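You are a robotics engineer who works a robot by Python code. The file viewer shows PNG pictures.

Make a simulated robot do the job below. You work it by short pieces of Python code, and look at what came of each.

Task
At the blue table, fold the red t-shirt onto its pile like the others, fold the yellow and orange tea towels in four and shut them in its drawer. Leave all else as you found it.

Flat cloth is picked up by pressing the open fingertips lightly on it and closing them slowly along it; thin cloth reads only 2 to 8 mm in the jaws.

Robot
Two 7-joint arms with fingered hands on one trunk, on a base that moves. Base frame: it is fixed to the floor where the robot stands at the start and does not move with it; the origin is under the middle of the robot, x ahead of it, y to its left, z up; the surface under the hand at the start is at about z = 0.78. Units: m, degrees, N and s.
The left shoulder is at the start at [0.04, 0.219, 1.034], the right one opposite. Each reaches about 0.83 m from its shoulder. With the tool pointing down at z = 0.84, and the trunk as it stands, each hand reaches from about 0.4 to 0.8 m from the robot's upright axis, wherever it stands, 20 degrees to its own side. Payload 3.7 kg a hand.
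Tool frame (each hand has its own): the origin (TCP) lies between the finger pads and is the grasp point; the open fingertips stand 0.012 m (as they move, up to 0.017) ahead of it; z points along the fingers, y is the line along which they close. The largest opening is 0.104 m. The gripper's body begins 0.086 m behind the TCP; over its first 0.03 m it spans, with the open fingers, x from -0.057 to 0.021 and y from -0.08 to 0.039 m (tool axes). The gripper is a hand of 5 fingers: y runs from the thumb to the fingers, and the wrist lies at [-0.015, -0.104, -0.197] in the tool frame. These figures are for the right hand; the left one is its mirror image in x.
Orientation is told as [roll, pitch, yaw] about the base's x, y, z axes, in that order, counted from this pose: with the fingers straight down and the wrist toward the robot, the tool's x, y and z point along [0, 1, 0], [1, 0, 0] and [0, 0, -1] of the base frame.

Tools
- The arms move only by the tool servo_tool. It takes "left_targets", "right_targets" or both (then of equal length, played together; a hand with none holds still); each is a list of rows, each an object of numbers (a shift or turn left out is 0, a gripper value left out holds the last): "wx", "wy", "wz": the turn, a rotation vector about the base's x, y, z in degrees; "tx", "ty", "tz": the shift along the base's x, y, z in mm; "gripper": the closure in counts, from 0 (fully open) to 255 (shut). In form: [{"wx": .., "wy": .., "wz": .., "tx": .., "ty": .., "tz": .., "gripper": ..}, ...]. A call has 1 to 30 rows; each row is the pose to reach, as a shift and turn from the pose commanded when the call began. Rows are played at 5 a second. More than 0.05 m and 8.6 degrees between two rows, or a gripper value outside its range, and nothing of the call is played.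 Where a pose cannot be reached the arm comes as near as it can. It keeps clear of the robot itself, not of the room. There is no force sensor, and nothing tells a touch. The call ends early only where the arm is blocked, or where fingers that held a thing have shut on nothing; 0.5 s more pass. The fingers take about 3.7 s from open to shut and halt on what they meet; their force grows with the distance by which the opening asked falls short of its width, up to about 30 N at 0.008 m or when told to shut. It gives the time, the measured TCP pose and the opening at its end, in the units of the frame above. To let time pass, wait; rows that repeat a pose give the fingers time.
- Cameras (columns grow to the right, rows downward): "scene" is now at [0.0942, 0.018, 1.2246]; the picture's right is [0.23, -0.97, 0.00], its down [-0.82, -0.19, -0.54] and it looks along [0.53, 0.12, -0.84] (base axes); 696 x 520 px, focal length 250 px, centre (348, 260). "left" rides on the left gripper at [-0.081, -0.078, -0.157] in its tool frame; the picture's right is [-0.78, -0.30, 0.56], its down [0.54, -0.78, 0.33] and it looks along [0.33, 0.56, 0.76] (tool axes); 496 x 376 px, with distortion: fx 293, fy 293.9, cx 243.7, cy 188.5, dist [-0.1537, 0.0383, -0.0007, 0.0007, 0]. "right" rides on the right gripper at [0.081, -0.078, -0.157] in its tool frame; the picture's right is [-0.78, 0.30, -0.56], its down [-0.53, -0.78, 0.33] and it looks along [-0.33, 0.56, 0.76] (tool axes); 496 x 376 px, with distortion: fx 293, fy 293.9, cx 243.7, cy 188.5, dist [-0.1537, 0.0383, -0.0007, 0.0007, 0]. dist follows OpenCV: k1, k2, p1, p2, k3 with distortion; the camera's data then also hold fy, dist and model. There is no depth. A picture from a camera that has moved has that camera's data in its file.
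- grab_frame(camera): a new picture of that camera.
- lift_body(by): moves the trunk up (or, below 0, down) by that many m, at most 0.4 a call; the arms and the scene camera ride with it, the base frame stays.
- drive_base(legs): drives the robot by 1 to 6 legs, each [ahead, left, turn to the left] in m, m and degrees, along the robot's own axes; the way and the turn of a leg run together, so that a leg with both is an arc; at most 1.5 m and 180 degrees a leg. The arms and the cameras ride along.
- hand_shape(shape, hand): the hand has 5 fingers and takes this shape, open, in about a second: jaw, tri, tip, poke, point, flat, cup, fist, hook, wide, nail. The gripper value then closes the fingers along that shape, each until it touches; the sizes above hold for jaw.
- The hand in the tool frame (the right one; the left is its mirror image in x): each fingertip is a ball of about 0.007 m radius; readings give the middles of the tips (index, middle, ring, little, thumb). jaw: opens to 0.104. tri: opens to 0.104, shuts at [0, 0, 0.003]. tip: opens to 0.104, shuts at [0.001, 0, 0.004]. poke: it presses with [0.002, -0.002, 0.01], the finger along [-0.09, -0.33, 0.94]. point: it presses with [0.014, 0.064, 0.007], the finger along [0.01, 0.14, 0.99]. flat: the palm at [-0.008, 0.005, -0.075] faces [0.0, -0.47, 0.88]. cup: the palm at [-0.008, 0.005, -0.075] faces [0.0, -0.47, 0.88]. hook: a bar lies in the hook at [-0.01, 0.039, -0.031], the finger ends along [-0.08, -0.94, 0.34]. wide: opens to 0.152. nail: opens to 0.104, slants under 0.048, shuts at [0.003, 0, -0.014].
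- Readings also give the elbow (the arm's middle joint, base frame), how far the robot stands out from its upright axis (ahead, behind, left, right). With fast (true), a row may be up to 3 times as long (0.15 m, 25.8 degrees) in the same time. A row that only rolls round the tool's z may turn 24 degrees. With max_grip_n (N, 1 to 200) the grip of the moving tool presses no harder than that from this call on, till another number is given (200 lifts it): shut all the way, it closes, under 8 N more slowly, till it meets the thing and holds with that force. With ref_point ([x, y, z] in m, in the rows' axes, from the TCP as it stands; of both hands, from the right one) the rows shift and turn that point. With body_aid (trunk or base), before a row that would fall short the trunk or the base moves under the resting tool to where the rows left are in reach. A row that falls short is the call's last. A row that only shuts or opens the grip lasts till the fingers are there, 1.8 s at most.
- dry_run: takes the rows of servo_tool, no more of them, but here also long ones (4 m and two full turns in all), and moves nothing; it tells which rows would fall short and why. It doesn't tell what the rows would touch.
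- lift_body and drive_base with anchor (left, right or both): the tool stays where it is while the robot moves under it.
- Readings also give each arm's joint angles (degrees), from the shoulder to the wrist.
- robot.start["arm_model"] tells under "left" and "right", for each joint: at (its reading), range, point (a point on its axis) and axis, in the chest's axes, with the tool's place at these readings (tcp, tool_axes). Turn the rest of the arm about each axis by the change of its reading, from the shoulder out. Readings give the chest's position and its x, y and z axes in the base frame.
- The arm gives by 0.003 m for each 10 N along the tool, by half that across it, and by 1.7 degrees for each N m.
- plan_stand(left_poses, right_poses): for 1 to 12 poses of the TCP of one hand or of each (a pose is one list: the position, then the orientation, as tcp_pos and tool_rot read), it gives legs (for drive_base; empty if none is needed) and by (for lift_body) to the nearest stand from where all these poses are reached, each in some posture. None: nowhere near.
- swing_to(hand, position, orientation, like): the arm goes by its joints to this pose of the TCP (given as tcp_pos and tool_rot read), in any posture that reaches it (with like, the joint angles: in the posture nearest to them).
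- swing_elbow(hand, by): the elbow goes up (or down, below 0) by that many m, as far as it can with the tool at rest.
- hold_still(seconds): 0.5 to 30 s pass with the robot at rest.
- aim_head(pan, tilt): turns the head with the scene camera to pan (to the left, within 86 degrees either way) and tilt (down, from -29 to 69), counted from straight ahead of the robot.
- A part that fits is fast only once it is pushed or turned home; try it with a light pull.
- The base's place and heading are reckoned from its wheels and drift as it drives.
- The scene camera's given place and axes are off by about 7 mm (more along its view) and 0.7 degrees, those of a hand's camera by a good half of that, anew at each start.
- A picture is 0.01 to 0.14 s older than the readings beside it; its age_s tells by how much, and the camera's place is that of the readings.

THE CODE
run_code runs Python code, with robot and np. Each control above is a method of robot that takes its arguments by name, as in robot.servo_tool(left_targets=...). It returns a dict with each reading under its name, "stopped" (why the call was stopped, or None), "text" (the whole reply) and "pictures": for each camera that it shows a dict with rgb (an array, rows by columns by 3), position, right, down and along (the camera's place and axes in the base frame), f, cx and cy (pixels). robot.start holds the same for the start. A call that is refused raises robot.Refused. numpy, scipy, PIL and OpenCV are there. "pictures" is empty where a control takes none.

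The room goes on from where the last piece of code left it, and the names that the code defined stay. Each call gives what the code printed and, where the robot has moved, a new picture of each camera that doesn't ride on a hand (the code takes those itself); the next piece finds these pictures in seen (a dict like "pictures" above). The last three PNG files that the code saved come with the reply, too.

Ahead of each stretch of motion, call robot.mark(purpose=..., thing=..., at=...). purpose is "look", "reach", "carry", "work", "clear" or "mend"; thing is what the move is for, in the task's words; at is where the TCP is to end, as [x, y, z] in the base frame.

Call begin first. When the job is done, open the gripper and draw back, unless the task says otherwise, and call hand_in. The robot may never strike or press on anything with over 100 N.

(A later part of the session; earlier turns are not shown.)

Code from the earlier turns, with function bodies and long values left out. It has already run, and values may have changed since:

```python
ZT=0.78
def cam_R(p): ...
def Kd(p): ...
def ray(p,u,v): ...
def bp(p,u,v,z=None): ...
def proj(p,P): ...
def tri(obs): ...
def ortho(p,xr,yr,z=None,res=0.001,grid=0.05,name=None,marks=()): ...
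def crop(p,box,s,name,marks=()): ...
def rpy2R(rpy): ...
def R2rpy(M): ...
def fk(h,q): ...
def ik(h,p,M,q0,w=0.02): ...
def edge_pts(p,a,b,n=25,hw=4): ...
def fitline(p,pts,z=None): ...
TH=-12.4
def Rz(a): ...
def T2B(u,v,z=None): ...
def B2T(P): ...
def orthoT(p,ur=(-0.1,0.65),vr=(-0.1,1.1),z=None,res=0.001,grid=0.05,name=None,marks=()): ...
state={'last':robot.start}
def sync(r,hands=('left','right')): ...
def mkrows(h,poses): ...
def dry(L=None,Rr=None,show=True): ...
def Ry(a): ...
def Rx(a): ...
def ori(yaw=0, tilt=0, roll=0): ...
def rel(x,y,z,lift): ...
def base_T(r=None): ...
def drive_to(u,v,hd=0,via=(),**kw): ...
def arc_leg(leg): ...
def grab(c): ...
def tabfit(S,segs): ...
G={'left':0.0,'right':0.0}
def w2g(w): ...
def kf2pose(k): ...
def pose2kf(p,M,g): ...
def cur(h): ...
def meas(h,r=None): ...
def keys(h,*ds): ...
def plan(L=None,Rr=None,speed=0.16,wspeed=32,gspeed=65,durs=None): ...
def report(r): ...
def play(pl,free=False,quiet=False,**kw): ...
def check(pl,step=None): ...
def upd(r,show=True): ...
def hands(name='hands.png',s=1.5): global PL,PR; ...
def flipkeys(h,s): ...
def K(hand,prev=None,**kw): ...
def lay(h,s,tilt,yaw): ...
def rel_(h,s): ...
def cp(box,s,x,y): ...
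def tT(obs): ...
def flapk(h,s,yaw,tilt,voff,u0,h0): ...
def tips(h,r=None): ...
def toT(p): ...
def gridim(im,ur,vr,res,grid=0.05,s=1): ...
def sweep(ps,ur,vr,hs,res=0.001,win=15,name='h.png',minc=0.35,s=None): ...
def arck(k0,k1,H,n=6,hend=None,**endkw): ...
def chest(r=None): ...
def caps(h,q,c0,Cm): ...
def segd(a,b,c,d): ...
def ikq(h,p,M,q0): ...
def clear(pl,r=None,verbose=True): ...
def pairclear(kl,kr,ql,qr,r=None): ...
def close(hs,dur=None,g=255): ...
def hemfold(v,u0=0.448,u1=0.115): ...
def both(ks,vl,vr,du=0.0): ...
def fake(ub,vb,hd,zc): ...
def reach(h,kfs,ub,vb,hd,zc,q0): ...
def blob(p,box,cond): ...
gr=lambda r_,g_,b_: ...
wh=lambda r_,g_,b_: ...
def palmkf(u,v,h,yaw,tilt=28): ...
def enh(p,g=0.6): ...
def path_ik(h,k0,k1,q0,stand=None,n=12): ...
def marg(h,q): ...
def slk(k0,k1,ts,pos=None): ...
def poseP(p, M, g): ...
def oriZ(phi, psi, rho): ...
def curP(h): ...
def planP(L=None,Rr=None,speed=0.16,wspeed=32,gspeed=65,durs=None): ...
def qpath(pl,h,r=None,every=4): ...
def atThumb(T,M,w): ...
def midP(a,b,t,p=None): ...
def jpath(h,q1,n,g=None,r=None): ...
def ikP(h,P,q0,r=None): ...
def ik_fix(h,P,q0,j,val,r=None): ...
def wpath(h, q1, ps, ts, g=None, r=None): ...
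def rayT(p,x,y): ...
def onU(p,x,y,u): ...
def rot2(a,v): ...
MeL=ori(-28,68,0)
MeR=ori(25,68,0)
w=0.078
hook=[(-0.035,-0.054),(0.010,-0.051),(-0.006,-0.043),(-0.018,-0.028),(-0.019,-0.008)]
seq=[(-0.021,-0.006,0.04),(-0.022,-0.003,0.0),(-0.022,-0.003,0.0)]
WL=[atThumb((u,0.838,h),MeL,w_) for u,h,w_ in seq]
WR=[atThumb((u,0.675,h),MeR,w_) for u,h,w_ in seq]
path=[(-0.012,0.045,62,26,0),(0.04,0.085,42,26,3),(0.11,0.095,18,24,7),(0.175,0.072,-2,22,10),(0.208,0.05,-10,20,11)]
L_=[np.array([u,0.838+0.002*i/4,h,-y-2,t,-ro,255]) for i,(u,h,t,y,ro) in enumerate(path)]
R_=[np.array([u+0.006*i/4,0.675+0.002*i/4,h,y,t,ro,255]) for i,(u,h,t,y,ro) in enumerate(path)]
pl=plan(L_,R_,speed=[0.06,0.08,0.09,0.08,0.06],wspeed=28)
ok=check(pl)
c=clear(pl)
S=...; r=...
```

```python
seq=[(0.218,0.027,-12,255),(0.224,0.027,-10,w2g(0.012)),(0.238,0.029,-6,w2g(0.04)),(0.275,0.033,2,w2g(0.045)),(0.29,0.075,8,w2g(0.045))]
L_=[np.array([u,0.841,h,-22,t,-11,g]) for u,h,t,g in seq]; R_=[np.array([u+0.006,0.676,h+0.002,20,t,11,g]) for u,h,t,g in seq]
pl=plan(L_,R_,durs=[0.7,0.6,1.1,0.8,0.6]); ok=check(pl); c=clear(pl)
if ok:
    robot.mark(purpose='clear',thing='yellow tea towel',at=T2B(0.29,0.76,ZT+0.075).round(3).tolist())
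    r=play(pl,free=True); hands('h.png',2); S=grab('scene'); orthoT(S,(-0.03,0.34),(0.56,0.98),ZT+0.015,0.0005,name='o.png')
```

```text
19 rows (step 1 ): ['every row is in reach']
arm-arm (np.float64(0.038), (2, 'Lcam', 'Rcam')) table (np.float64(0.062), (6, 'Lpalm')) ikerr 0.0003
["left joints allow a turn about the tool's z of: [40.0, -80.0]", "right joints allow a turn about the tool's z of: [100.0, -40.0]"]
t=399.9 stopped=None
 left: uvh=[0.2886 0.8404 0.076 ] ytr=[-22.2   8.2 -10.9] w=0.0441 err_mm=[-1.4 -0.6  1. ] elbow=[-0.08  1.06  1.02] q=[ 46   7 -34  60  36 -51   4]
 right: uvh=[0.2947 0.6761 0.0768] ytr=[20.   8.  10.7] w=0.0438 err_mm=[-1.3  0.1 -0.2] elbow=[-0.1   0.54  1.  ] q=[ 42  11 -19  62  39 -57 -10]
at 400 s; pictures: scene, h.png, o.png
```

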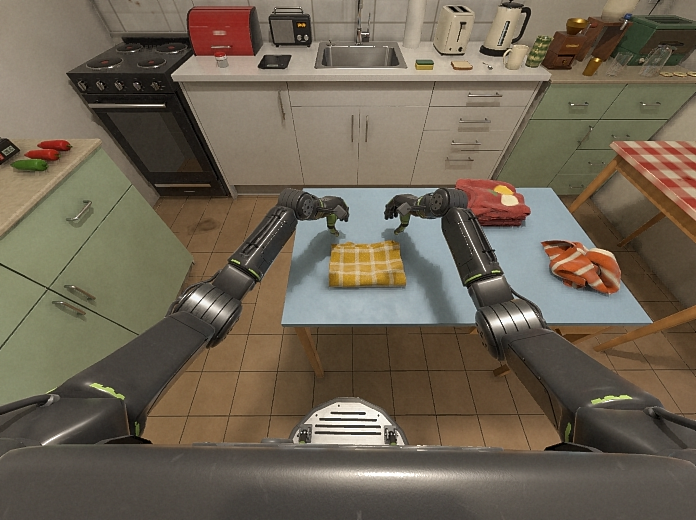

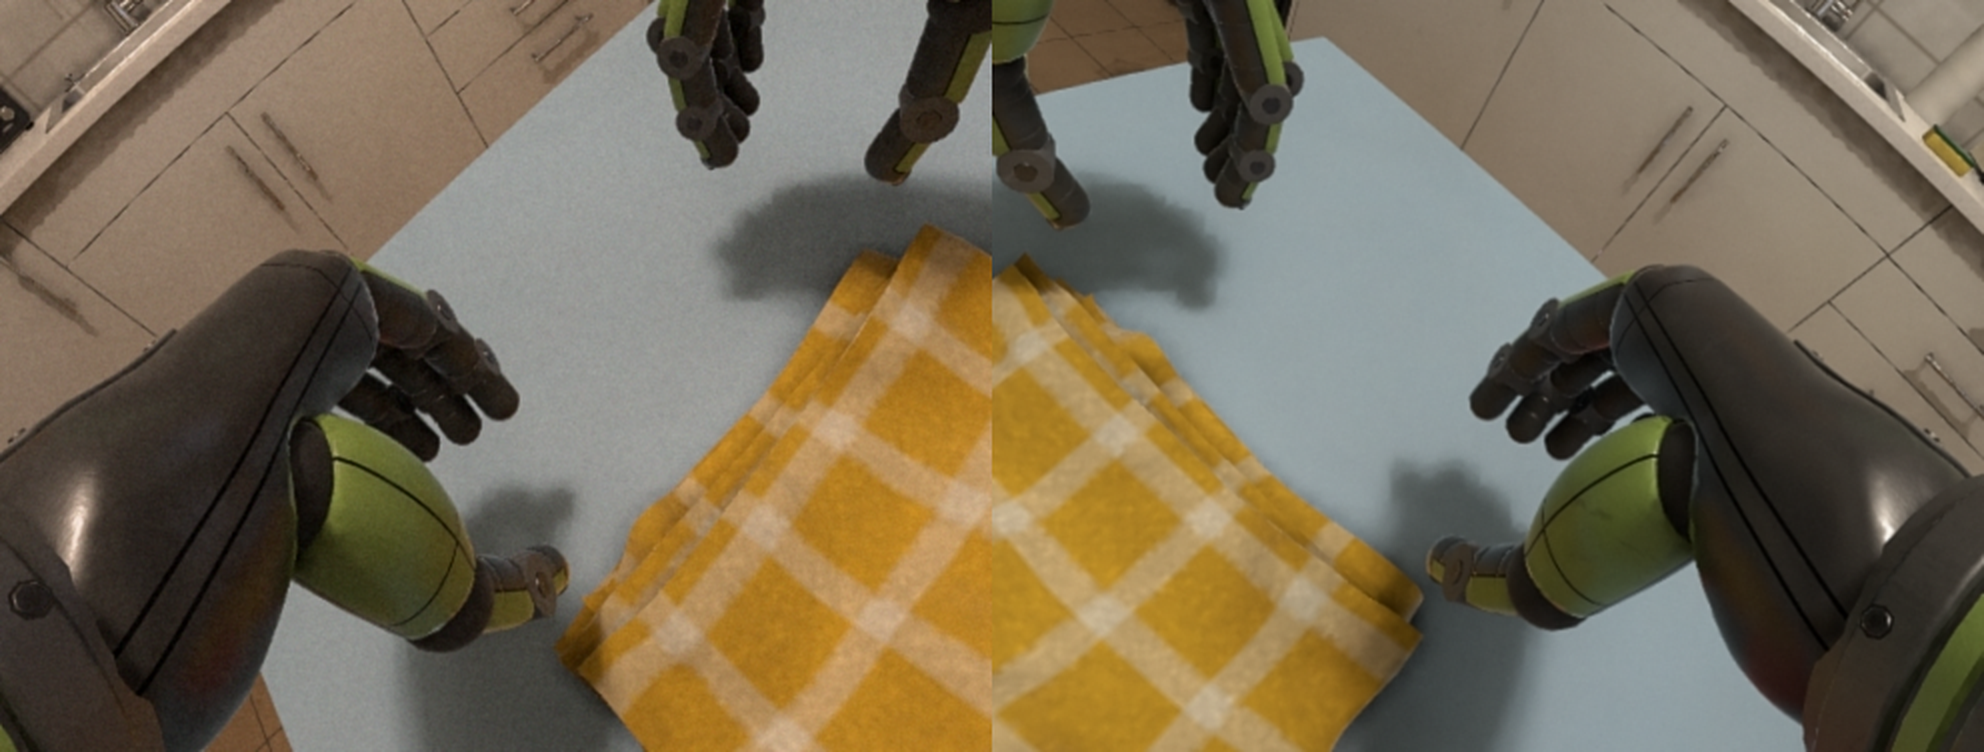

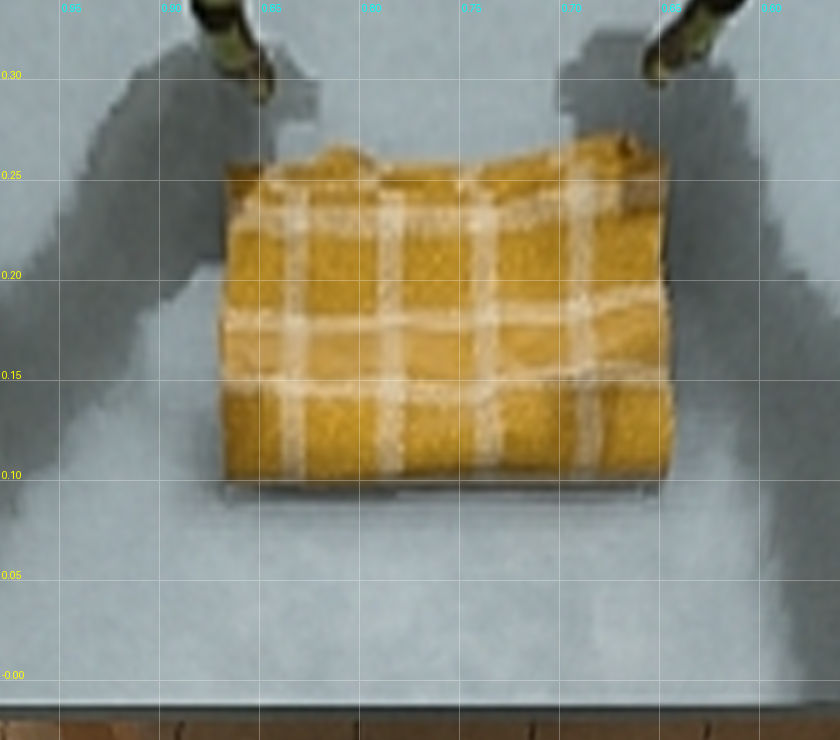

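```python
pk=lambda u,v,h,y,t=31: K('right',**palmkf(u,v,h,y,t))
R_=[K('right',du=-0.03,dv=-0.02,h=0.12,yaw=35,tilt=20,roll=4),pk(0.125,0.705,0.085,68)]
L_=keys('left',dict(u=0.22,v=0.90,h=0.14,yaw=-30,tilt=12,roll=-4),dict(u=0.10,v=0.99,h=0.17,yaw=-35,tilt=15,roll=0))
pl=plan(L_,R_); ok=check(pl); clear(pl)
pl2=plan(L_+[L_[-1]],R_+[pk(0.125,0.705,0.015,68)]); check(pl2); clear(pl2); qpath(pl2,'right',every=99)
```

```text
10 rows (step 1 ): ['every row is in reach']
arm-arm (np.float64(0.103), (0, 'Lcam', 'Rcam')) table (np.float64(0.043), (9, 'Rpalm')) ikerr 0.0
12 rows (step 1 ): ['every row is in reach']
arm-arm (np.float64(0.103), (0, 'Lcam', 'Rcam')) table (np.float64(-0.027), (11, 'Rpalm')) ikerr 0.0001
right 11 [ 19.  13. -17.  60.  91. -57. -94.] 0.0 [-0.2   0.53  0.94]
at 400 s; pictures: scene
```

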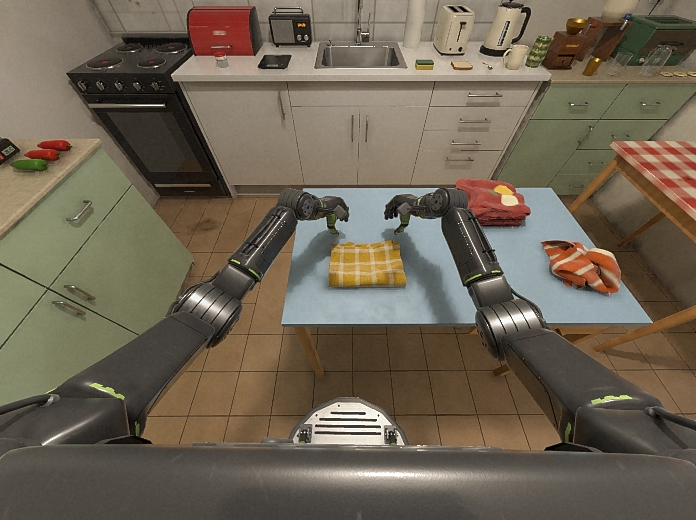

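```python
robot.mark(purpose='work',thing='yellow tea towel',at=T2B(0.14,0.73,ZT+0.0).round(3).tolist())
r=robot.hand_shape(shape='flat',hand='right'); upd(r); G['right']=0.0
print(r['right_fingertips'])
R_=[K('right',du=-0.06,dv=0.01,h=0.06,yaw=42,tilt=22,roll=4),pk(0.125,0.705,0.055,68)]
pl=plan(L_,R_); ok=check(pl); clear(pl)
if ok:
    r=play(pl,free=True); print(tips('right').round(3))
    c0,Cm=chest(r)
    for n1,a,b,r1 in caps('right',np.array(r['right_joint angles']),c0,Cm): print(n1,(B2T(a)-[0,0,ZT]).round(3),(B2T(b)-[0,0,ZT]).round(3),r1)
    hands('h.png',2)
```

```text
t=400.8 stopped=None
 left: uvh=[0.2886 0.8403 0.0759] ytr=[-22.2   8.2 -10.9] w=0.0441 err_mm=[0. 0. 0.] elbow=[-0.08  1.06  1.02] q=[ 46   7 -34  60  36 -51   4]
 right: uvh=[0.2948 0.6763 0.0767] ytr=[20.   7.9 10.7] w=0.0960 err_mm=[0. 0. 0.] elbow=[-0.1   0.54  1.  ] q=[ 42  11 -19  62  39 -57 -10]
 base [-0.36   0.813 -0.1  ] chest z 1.2238
[[0.0111, 0.0923, -0.0191], [-0.0112, 0.0999, -0.0133], [-0.0313, 0.0941, -0.0198], [-0.0542, 0.0691, -0.0307], [0.0456, 0.0537, -0.046]]
9 rows (step 1 ): ['every row is in reach']
arm-arm (np.float64(0.097), (0, 'Lcam', 'Rcam')) table (np.float64(0.013), (8, 'Rpalm')) ikerr 0.0
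["left joints allow a turn about the tool's z of: [200.0, -100.0]", "right joints allow a turn about the tool's z of: [70.0, -120.0]"]
t=403.7 stopped=None
 left: uvh=[0.0987 0.9909 0.1704] ytr=[-34.8  14.9  -0.4] w=0.0441 err_mm=[-1.3  0.9  0.4] elbow=[-0.24  1.25  1.01] q=[ 16  45 -20 123  49 -61   5]
 right: uvh=[ 0.1308  0.7401 -0.0114] ytr=[68.  30.9  0. ] w=0.0960 err_mm=[0.4 0.2 0.5] elbow=[-0.21  0.51  0.94] q=[ 18  16 -18  70  88 -57 -84]
[[0.146 0.809 0.06 ]
 [0.172 0.811 0.059]
 [0.189 0.794 0.059]
 [0.199 0.762 0.058]
 [0.103 0.777 0.058]]
fingers [0.146 0.739 0.022] [0.138 0.719 0.068] 0.034
thumb [ 0.12   0.716 -0.014] [0.105 0.664 0.047] 0.02
palm [0.128 0.689 0.061] [0.073 0.558 0.106] 0.045
cam [-0.002  0.63   0.092] [-0.006  0.62   0.097] 0.033
wrist [0.073 0.569 0.134] [0.071 0.546 0.078] 0.052
fore [-0.213  0.511  0.158] [0.072 0.558 0.106] 0.052
upper [-0.323  0.593  0.444] [-0.213  0.511  0.158] 0.06
at 404 s; pictures: scene, h.png
```

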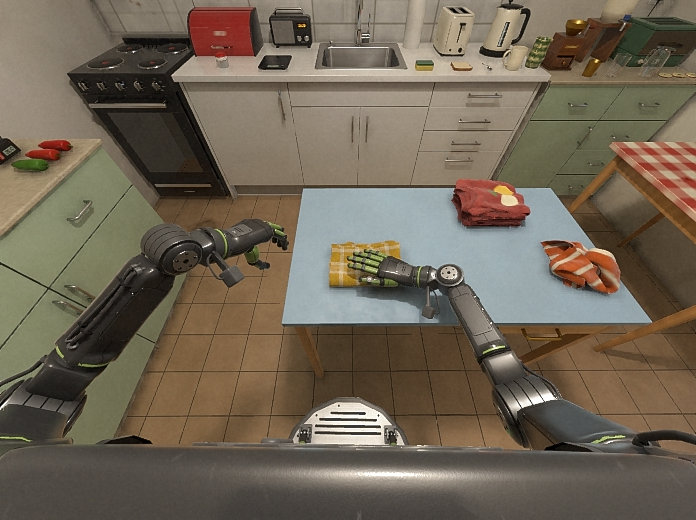

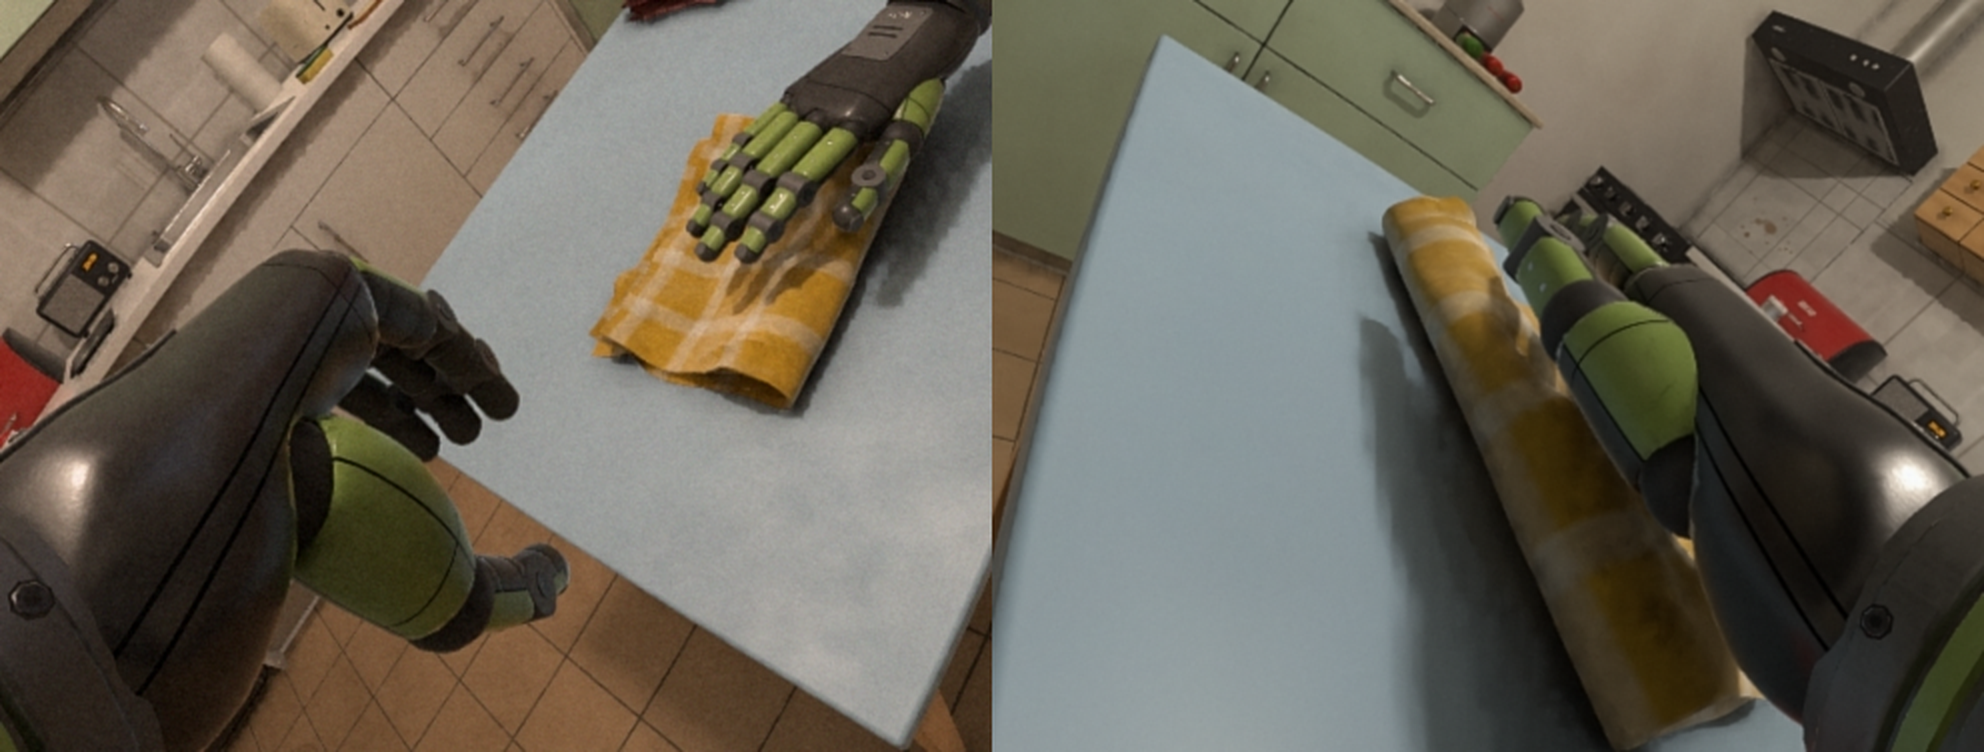

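```python
R_=[pk(0.122,0.715,0.034,76),pk(0.122,0.715,0.015,76)]
pl=plan(None,R_,speed=[0.05,0.03]); ok=check(pl); qpath(pl,'right',every=99)
if ok:
    r=play(pl); print(tips('right').round(3)); hands('h.png',2)
```

```text
6 rows (step 1 ): ['every row is in reach']
right 5 [ 23.  12. -19.  53.  92. -64. -99.] 0.0001 [-0.18  0.53  0.95]
["right joints allow a turn about the tool's z of: [80.0, -50.0]"]
t=405.2 stopped=None
 left: uvh=[0.0984 0.9911 0.1704] ytr=[-34.8  14.9  -0.4] w=0.0441 err_mm=[-0.4  0.2  0. ] elbow=[-0.24  1.25  1.01] q=[ 16  45 -20 123  49 -61   5]
 right: uvh=[ 0.1233  0.75   -0.0487] ytr=[76.1 30.5 -0.1] w=0.0960 err_mm=[ 0.8 -0.3  3.2] elbow=[-0.18  0.53  0.95] q=[ 23  13 -19  55  92 -64 -97]
[[0.128 0.821 0.022]
 [0.154 0.827 0.021]
 [0.173 0.812 0.021]
 [0.188 0.782 0.021]
 [0.09  0.783 0.02 ]]
at 405 s; pictures: scene, h.png
```

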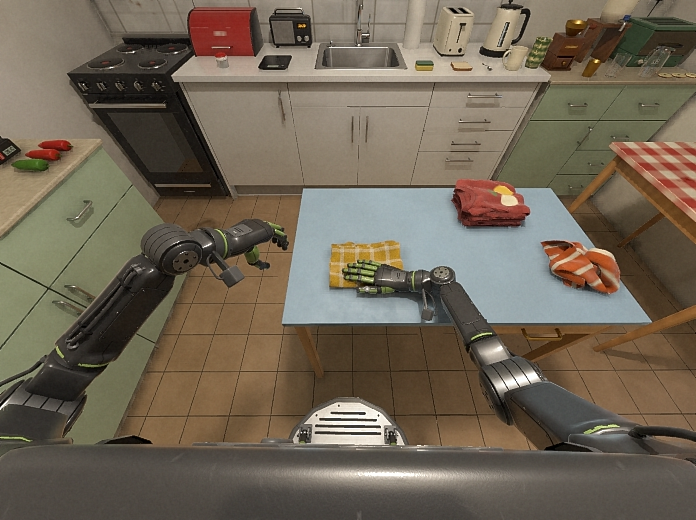

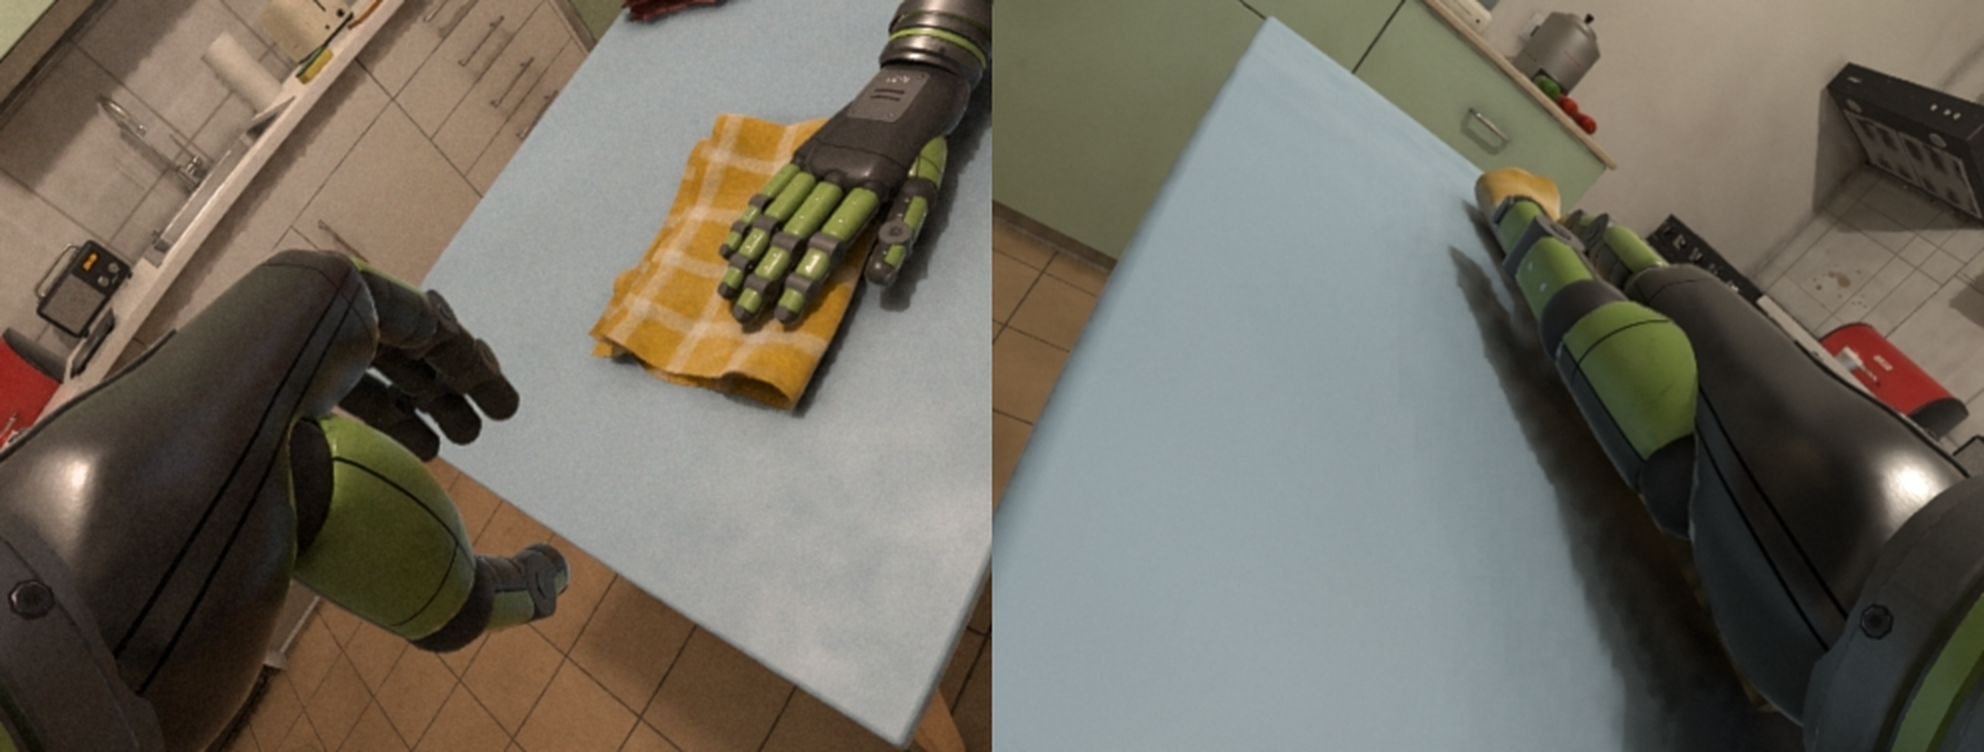

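```python
def atTip(T,M,off=(-0.0112,0.0999,-0.0133),g=0.0): return poseP(np.array(T)-M@np.array(off),M,g)
Mf=ori(62,14,0)
W=[atTip((0.16,0.80,0.04),ori(72,25,0)),atTip((0.178,0.752,0.032),Mf),atTip((0.178,0.748,0.0135),Mf)]
pl=planP(None,W,speed=[0.07,0.08,0.035]); ok=check(pl); clear(pl)
if ok:
    robot.mark(purpose='carry',thing='yellow tea towel',at=(T2B(0.11,0.335,ZT+0.0135)-Rz(TH)@Mf@np.array([-0.0112,0.0999,-0.0133])).round(3).tolist())
    r=play(pl); print(tips('right').round(3)); print(r['right_fingertips']); hands('h.png',2)
```

```text
10 rows (step 1 ): ['every row is in reach']
arm-arm (np.float64(0.247), (1, 'Lfingers', 'Rfingers')) table (np.float64(-0.017), (0, 'Rpalm')) ikerr 0.0002
["right joints allow a turn about the tool's z of: [80.0, -130.0]"]
t=407.5 stopped=None
 left: uvh=[0.0989 0.9906 0.1704] ytr=[-34.8  14.9  -0.4] w=0.0441 err_mm=[ 0.2 -0.3  0. ] elbow=[-0.24  1.25  1.01] q=[ 16  45 -20 123  49 -61   5]
 right: uvh=[ 0.1236  0.6704 -0.0235] ytr=[61.9 14.2  0.2] w=0.0960 err_mm=[-0.5 -0.1  0.1] elbow=[-0.22  0.47  0.95] q=[ 17  25 -22  79  72 -57 -62]
[[0.154 0.752 0.025]
 [0.18  0.752 0.021]
 [0.195 0.733 0.023]
 [0.203 0.701 0.03 ]
 [0.109 0.727 0.036]]
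[[0.0119, 0.0959, -0.0255], [-0.0114, 0.106, -0.019], [-0.0333, 0.0976, -0.0236], [-0.0555, 0.075, -0.0361], [0.04, 0.0563, -0.0472]]
at 408 s; pictures: scene, h.png
```

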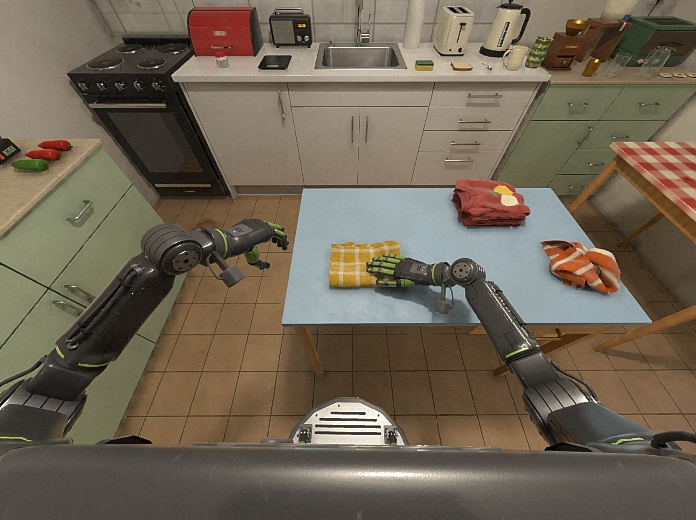

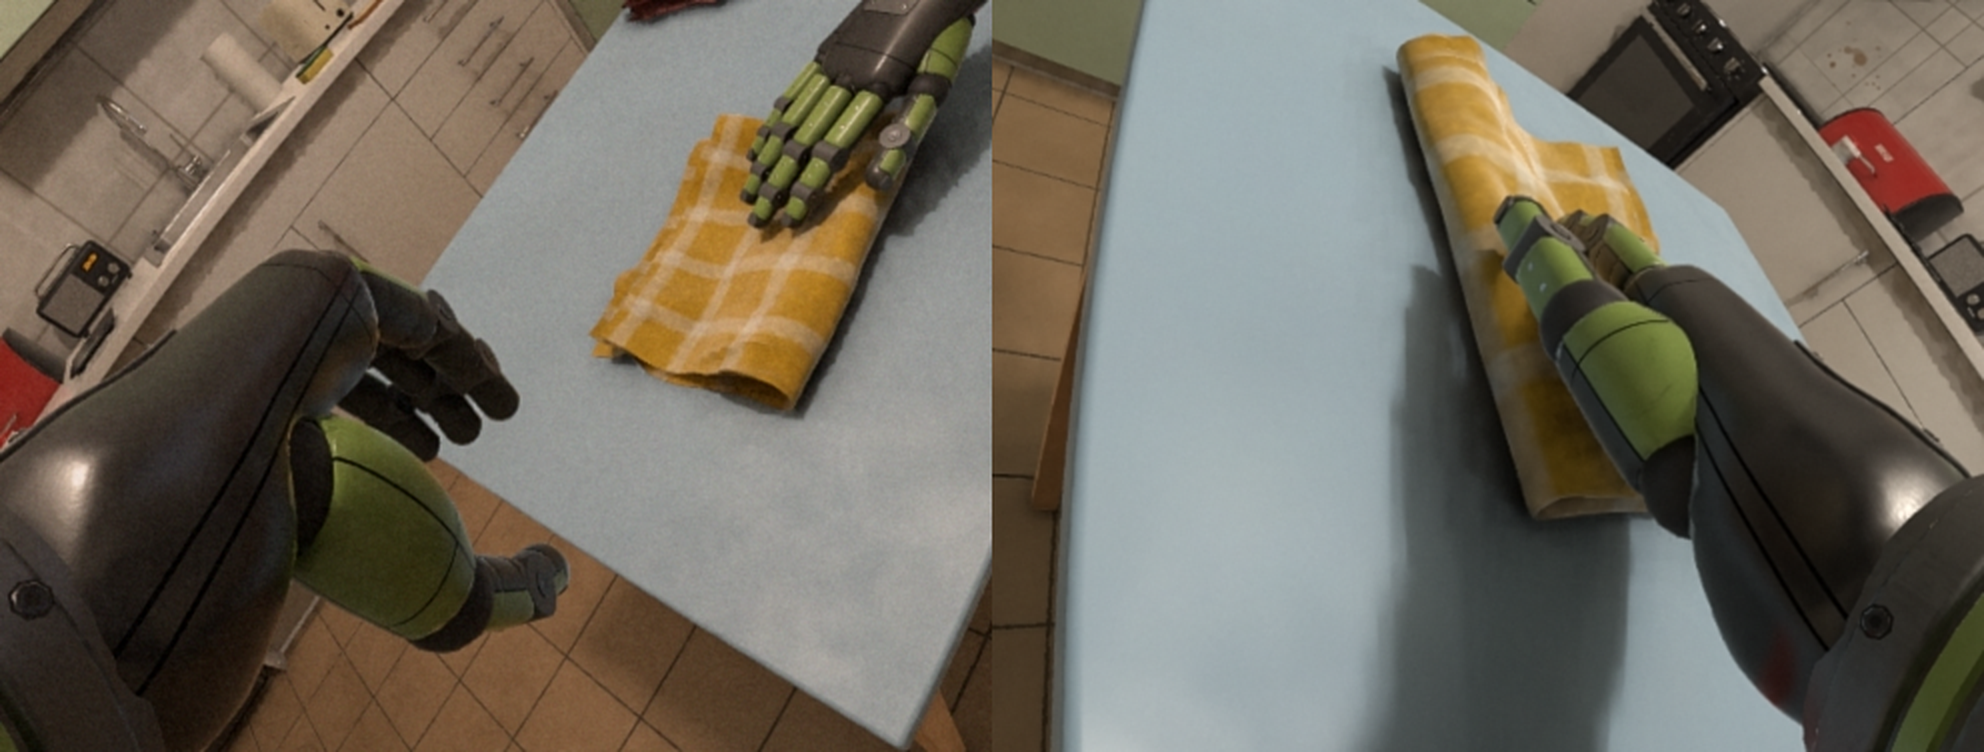

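```python
r=robot.drive_base(legs=[[0,-0.39,0]]); upd(r); print(r['right_fingertips'])
hands('h.png',2); S=grab('scene'); orthoT(S,(-0.05,0.4),(-0.03,0.6),ZT+0.015,0.0006,name='o.png')
```

```text
t=410.5 stopped=None
 left: uvh=[0.0955 0.6163 0.1708] ytr=[-34.6  15.    0.2] w=0.0441 err_mm=[0. 0. 0.] elbow=[-0.25  0.88  1.01] q=[ 16  46 -20 123  49 -61   5]
 right: uvh=[ 0.1223  0.2957 -0.0231] ytr=[62.3 14.2  0.2] w=0.0960 err_mm=[0. 0. 0.] elbow=[-0.22  0.09  0.95] q=[ 17  25 -22  79  72 -57 -62]
 base [-0.364  0.436  0.2  ] chest z 1.2239
[[0.0119, 0.0959, -0.0255], [-0.0114, 0.106, -0.019], [-0.0333, 0.0976, -0.0236], [-0.0555, 0.075, -0.0361], [0.04, 0.0563, -0.0472]]
at 411 s; pictures: scene, h.png, o.png
```

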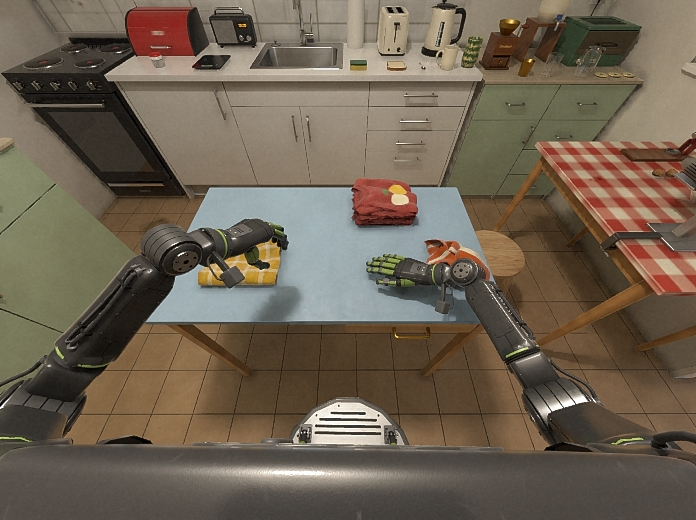

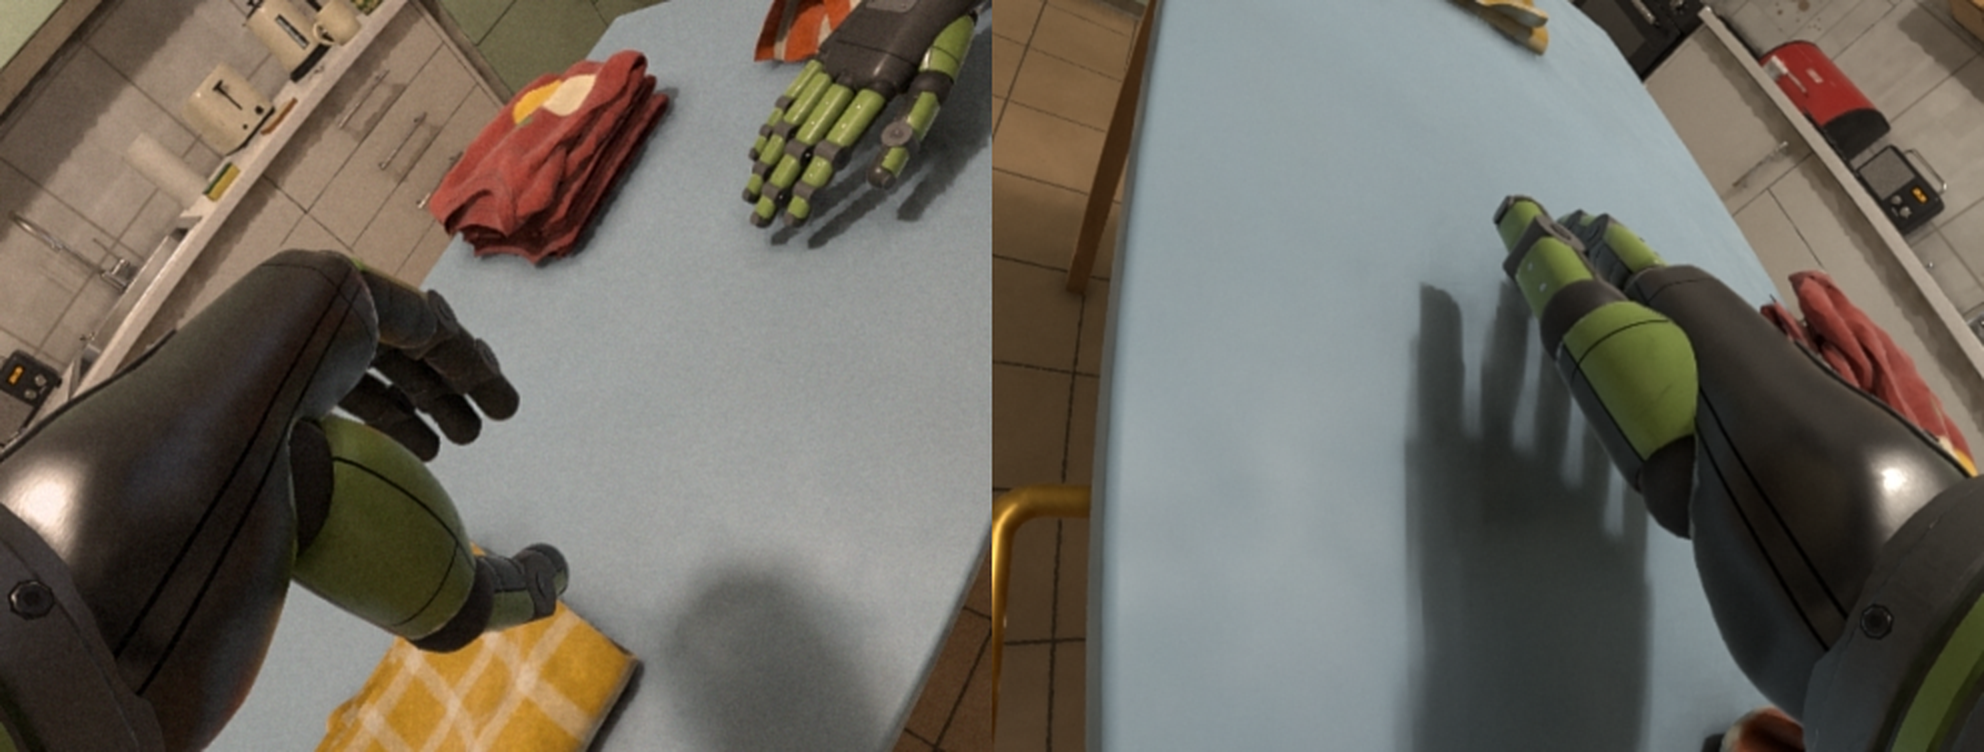

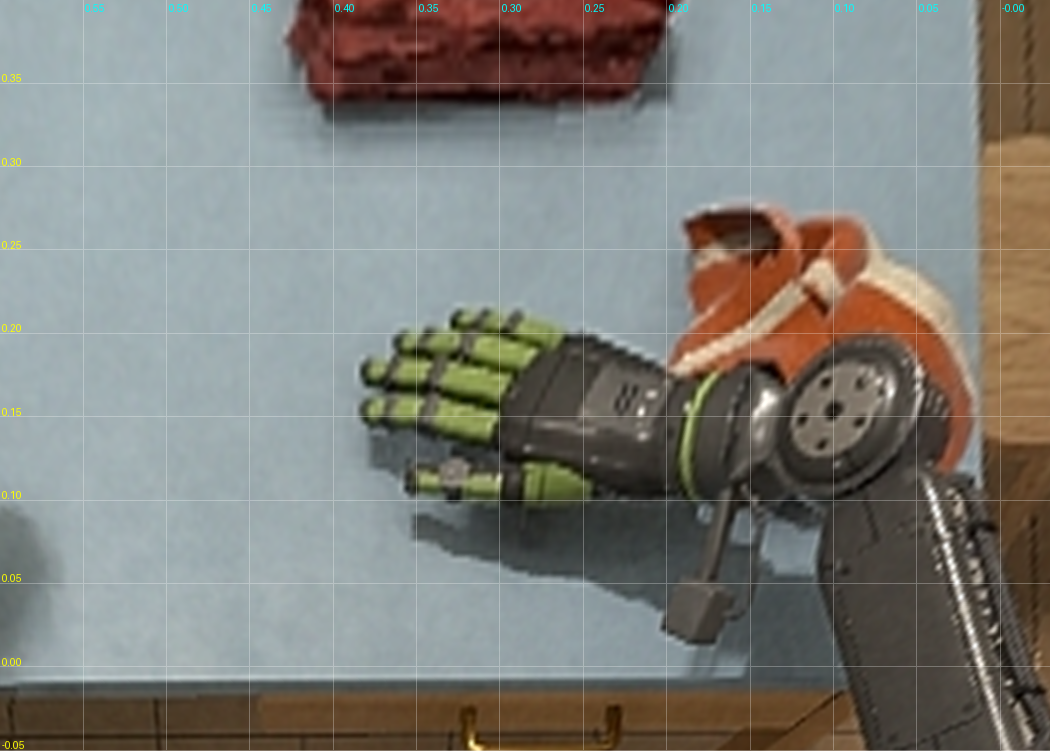

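```python
robot.mark(purpose='mend',thing='yellow tea towel',at=T2B(0.178,0.75,ZT+0.018).round(3).tolist())
orthoT(S,(0.0,0.35),(0.55,0.95),ZT+0.012,0.0006,name='o.png')
L_=keys('left',dict(u=0.165,v=0.73,h=0.07,yaw=-42,tilt=4,roll=0,g=w2g(0.04)),dict(u=0.178,v=0.75,h=0.032,yaw=-45,tilt=1.5),dict(h=0.0155))
R_=keys('right',dict(u=0.10,v=0.25,h=0.08,yaw=55,tilt=14),dict(u=0.05,v=0.12,h=0.17,yaw=45,tilt=12),dict(u=0.03,v=0.06,h=0.2,yaw=42,tilt=10))
pl=plan(L_,R_,speed=[0.14,0.14,0.08]); ok=check(pl); clear(pl)
if ok:
    r=play(pl); print(tips('left').round(3)); 
    r=robot.hand_shape(shape='jaw',hand='right'); state['last']=r; G['right']=0.0
    hands('h.png',2)
```

```text
17 rows (step 1 ): ['every row is in reach']
arm-arm (np.float64(0.298), (0, 'Lfingers', 'Rfingers')) table (np.float64(0.024), (0, 'Rpalm')) ikerr 0.0003
["left joints allow a turn about the tool's z of: [50.0, -180.0]", "right joints allow a turn about the tool's z of: [100.0, -160.0]"]
t=415.1 stopped=None
 left: uvh=[0.1783 0.7493 0.0184] ytr=[-45.    1.7   0.1] w=0.0391 err_mm=[ 0.3 -0.7  2.9] elbow=[-0.18  0.85  1.02] q=[ 31  40 -28  69  75 -59 -48]
 right: uvh=[0.0306 0.0607 0.1997] ytr=[42.2 10.1  0.2] w=0.0960 err_mm=[ 0.6  0.7 -0.3] elbow=[-0.34 -0.05  1.06] q=[-11  56  26 112  89 -73 -35]
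[[0.193 0.726 0.015]
 [0.205 0.738 0.015]
 [0.217 0.748 0.018]
 [0.23  0.759 0.032]
 [0.158 0.769 0.015]]
at 416 s; pictures: scene, o.png, h.png
```

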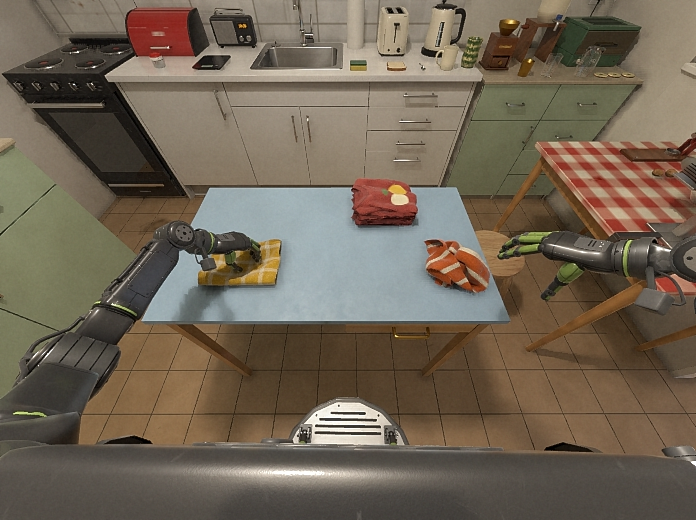

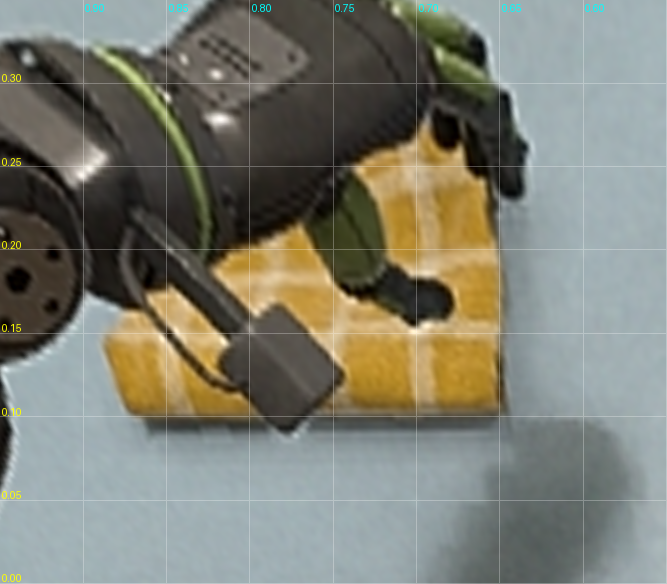

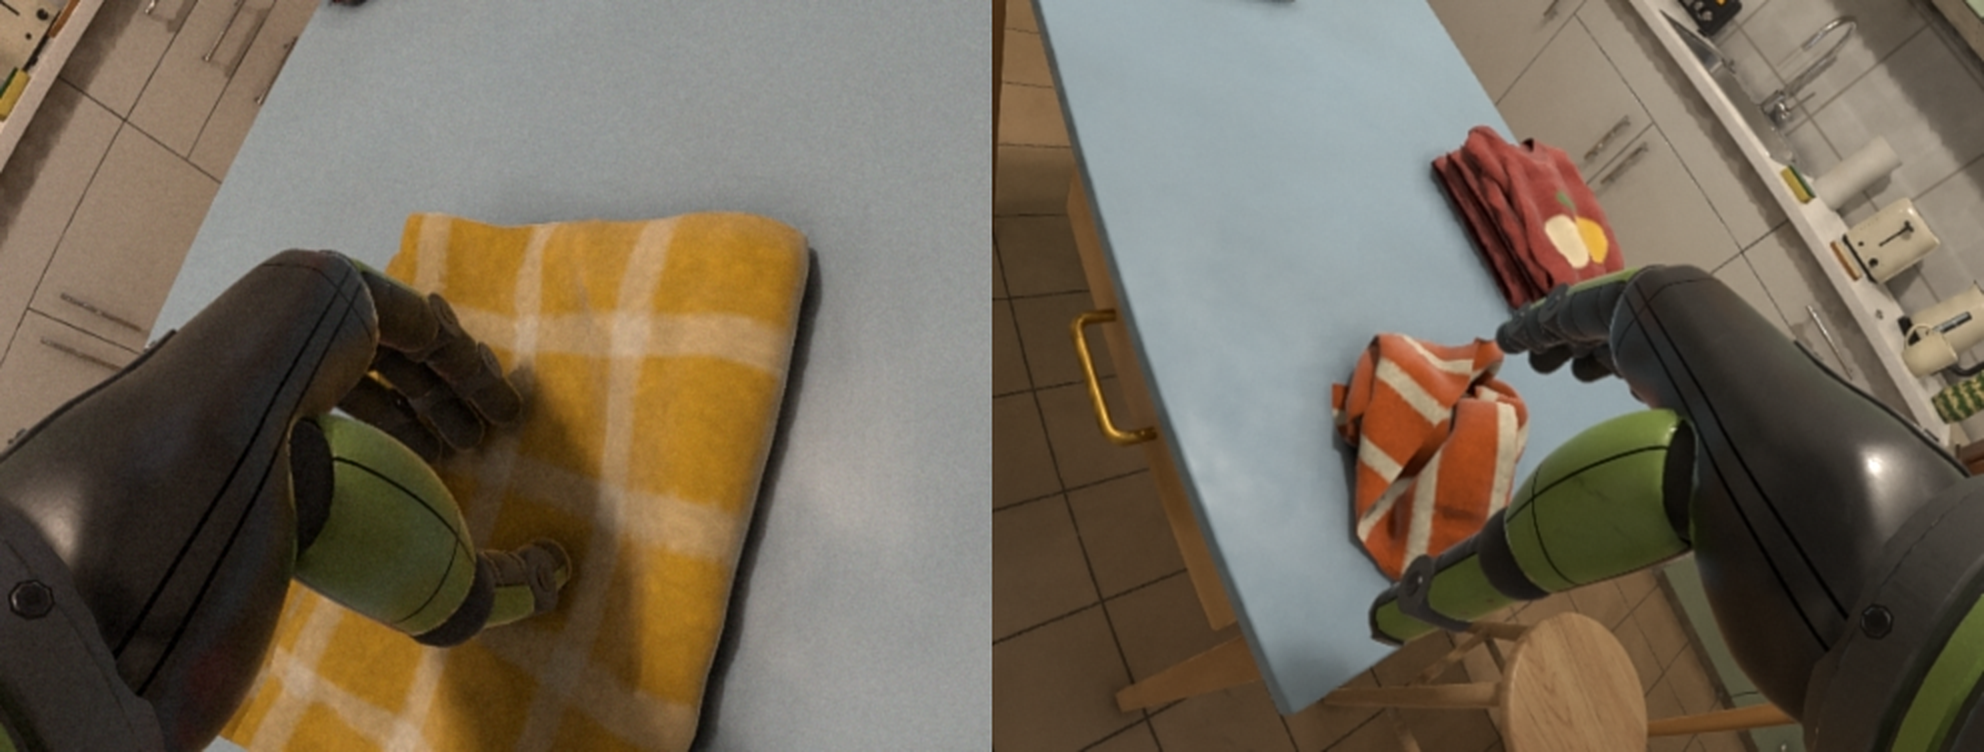

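```python
robot.mark(purpose='carry',thing='yellow tea towel',at=T2B(0.13,0.38,ZT+0.018).round(3).tolist())
L_=keys('left',dict(u=0.165,v=0.68,h=0.016),dict(u=0.135,v=0.45),dict(u=0.13,v=0.38))
pl=plan(L_,None,speed=[0.08,0.12,0.08]); ok=check(pl); clear(pl)
if ok:
    r=play(pl)
    robot.mark(purpose='clear',thing='yellow tea towel',at=T2B(0.17,0.36,ZT+0.12).round(3).tolist())
    L_=keys('left',dict(h=0.05),dict(u=0.17,v=0.36,h=0.12,yaw=-65,tilt=12))
    pl=plan(L_,None,speed=[0.07,0.12]); check(pl); r=play(pl,free=True)
    hands('h.png',2); S=grab('scene'); crop(S,(340,215,510,345),7,'c1.png')
```

```text
19 rows (step 1 ): ['every row is in reach']
arm-arm (np.float64(0.26), (18, 'Lcam', 'Rfingers')) table (np.float64(0.056), (18, 'Lpalm')) ikerr 0.0003
["left joints allow a turn about the tool's z of: [80.0, -40.0]"]
t=420.3 stopped=None
 left: uvh=[0.1299 0.379  0.0175] ytr=[-45.    1.3   0. ] w=0.0389 err_mm=[-0.1 -1.   1.5] elbow=[-0.15  0.67  0.96] q=[ 32   5 -47  81  26 -61   0]
 right: uvh=[0.0301 0.0605 0.1995] ytr=[42.2 10.1  0.3] w=0.1009 err_mm=[ 0.1  0.5 -0.5] elbow=[-0.34 -0.05  1.06] q=[-11  56  26 112  89 -73 -35]
7 rows (step 1 ): ['every row is in reach']
["left joints allow a turn about the tool's z of: [70.0, -70.0]"]
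t=422.7 stopped=None
 left: uvh=[0.1708 0.3602 0.1196] ytr=[-64.8  12.1   0.2] w=0.0403 err_mm=[ 0.8  0.2 -0.4] elbow=[-0.1   0.68  1.  ] q=[ 43   7 -42  79  53 -62 -26]
 right: uvh=[0.0304 0.0604 0.1992] ytr=[42.2 10.1  0.3] w=0.1009 err_mm=[ 0.4  0.4 -0.8] elbow=[-0.34 -0.05  1.06] q=[-11  56  26 112  89 -73 -35]
at 423 s; pictures: scene, h.png, c1.png
```

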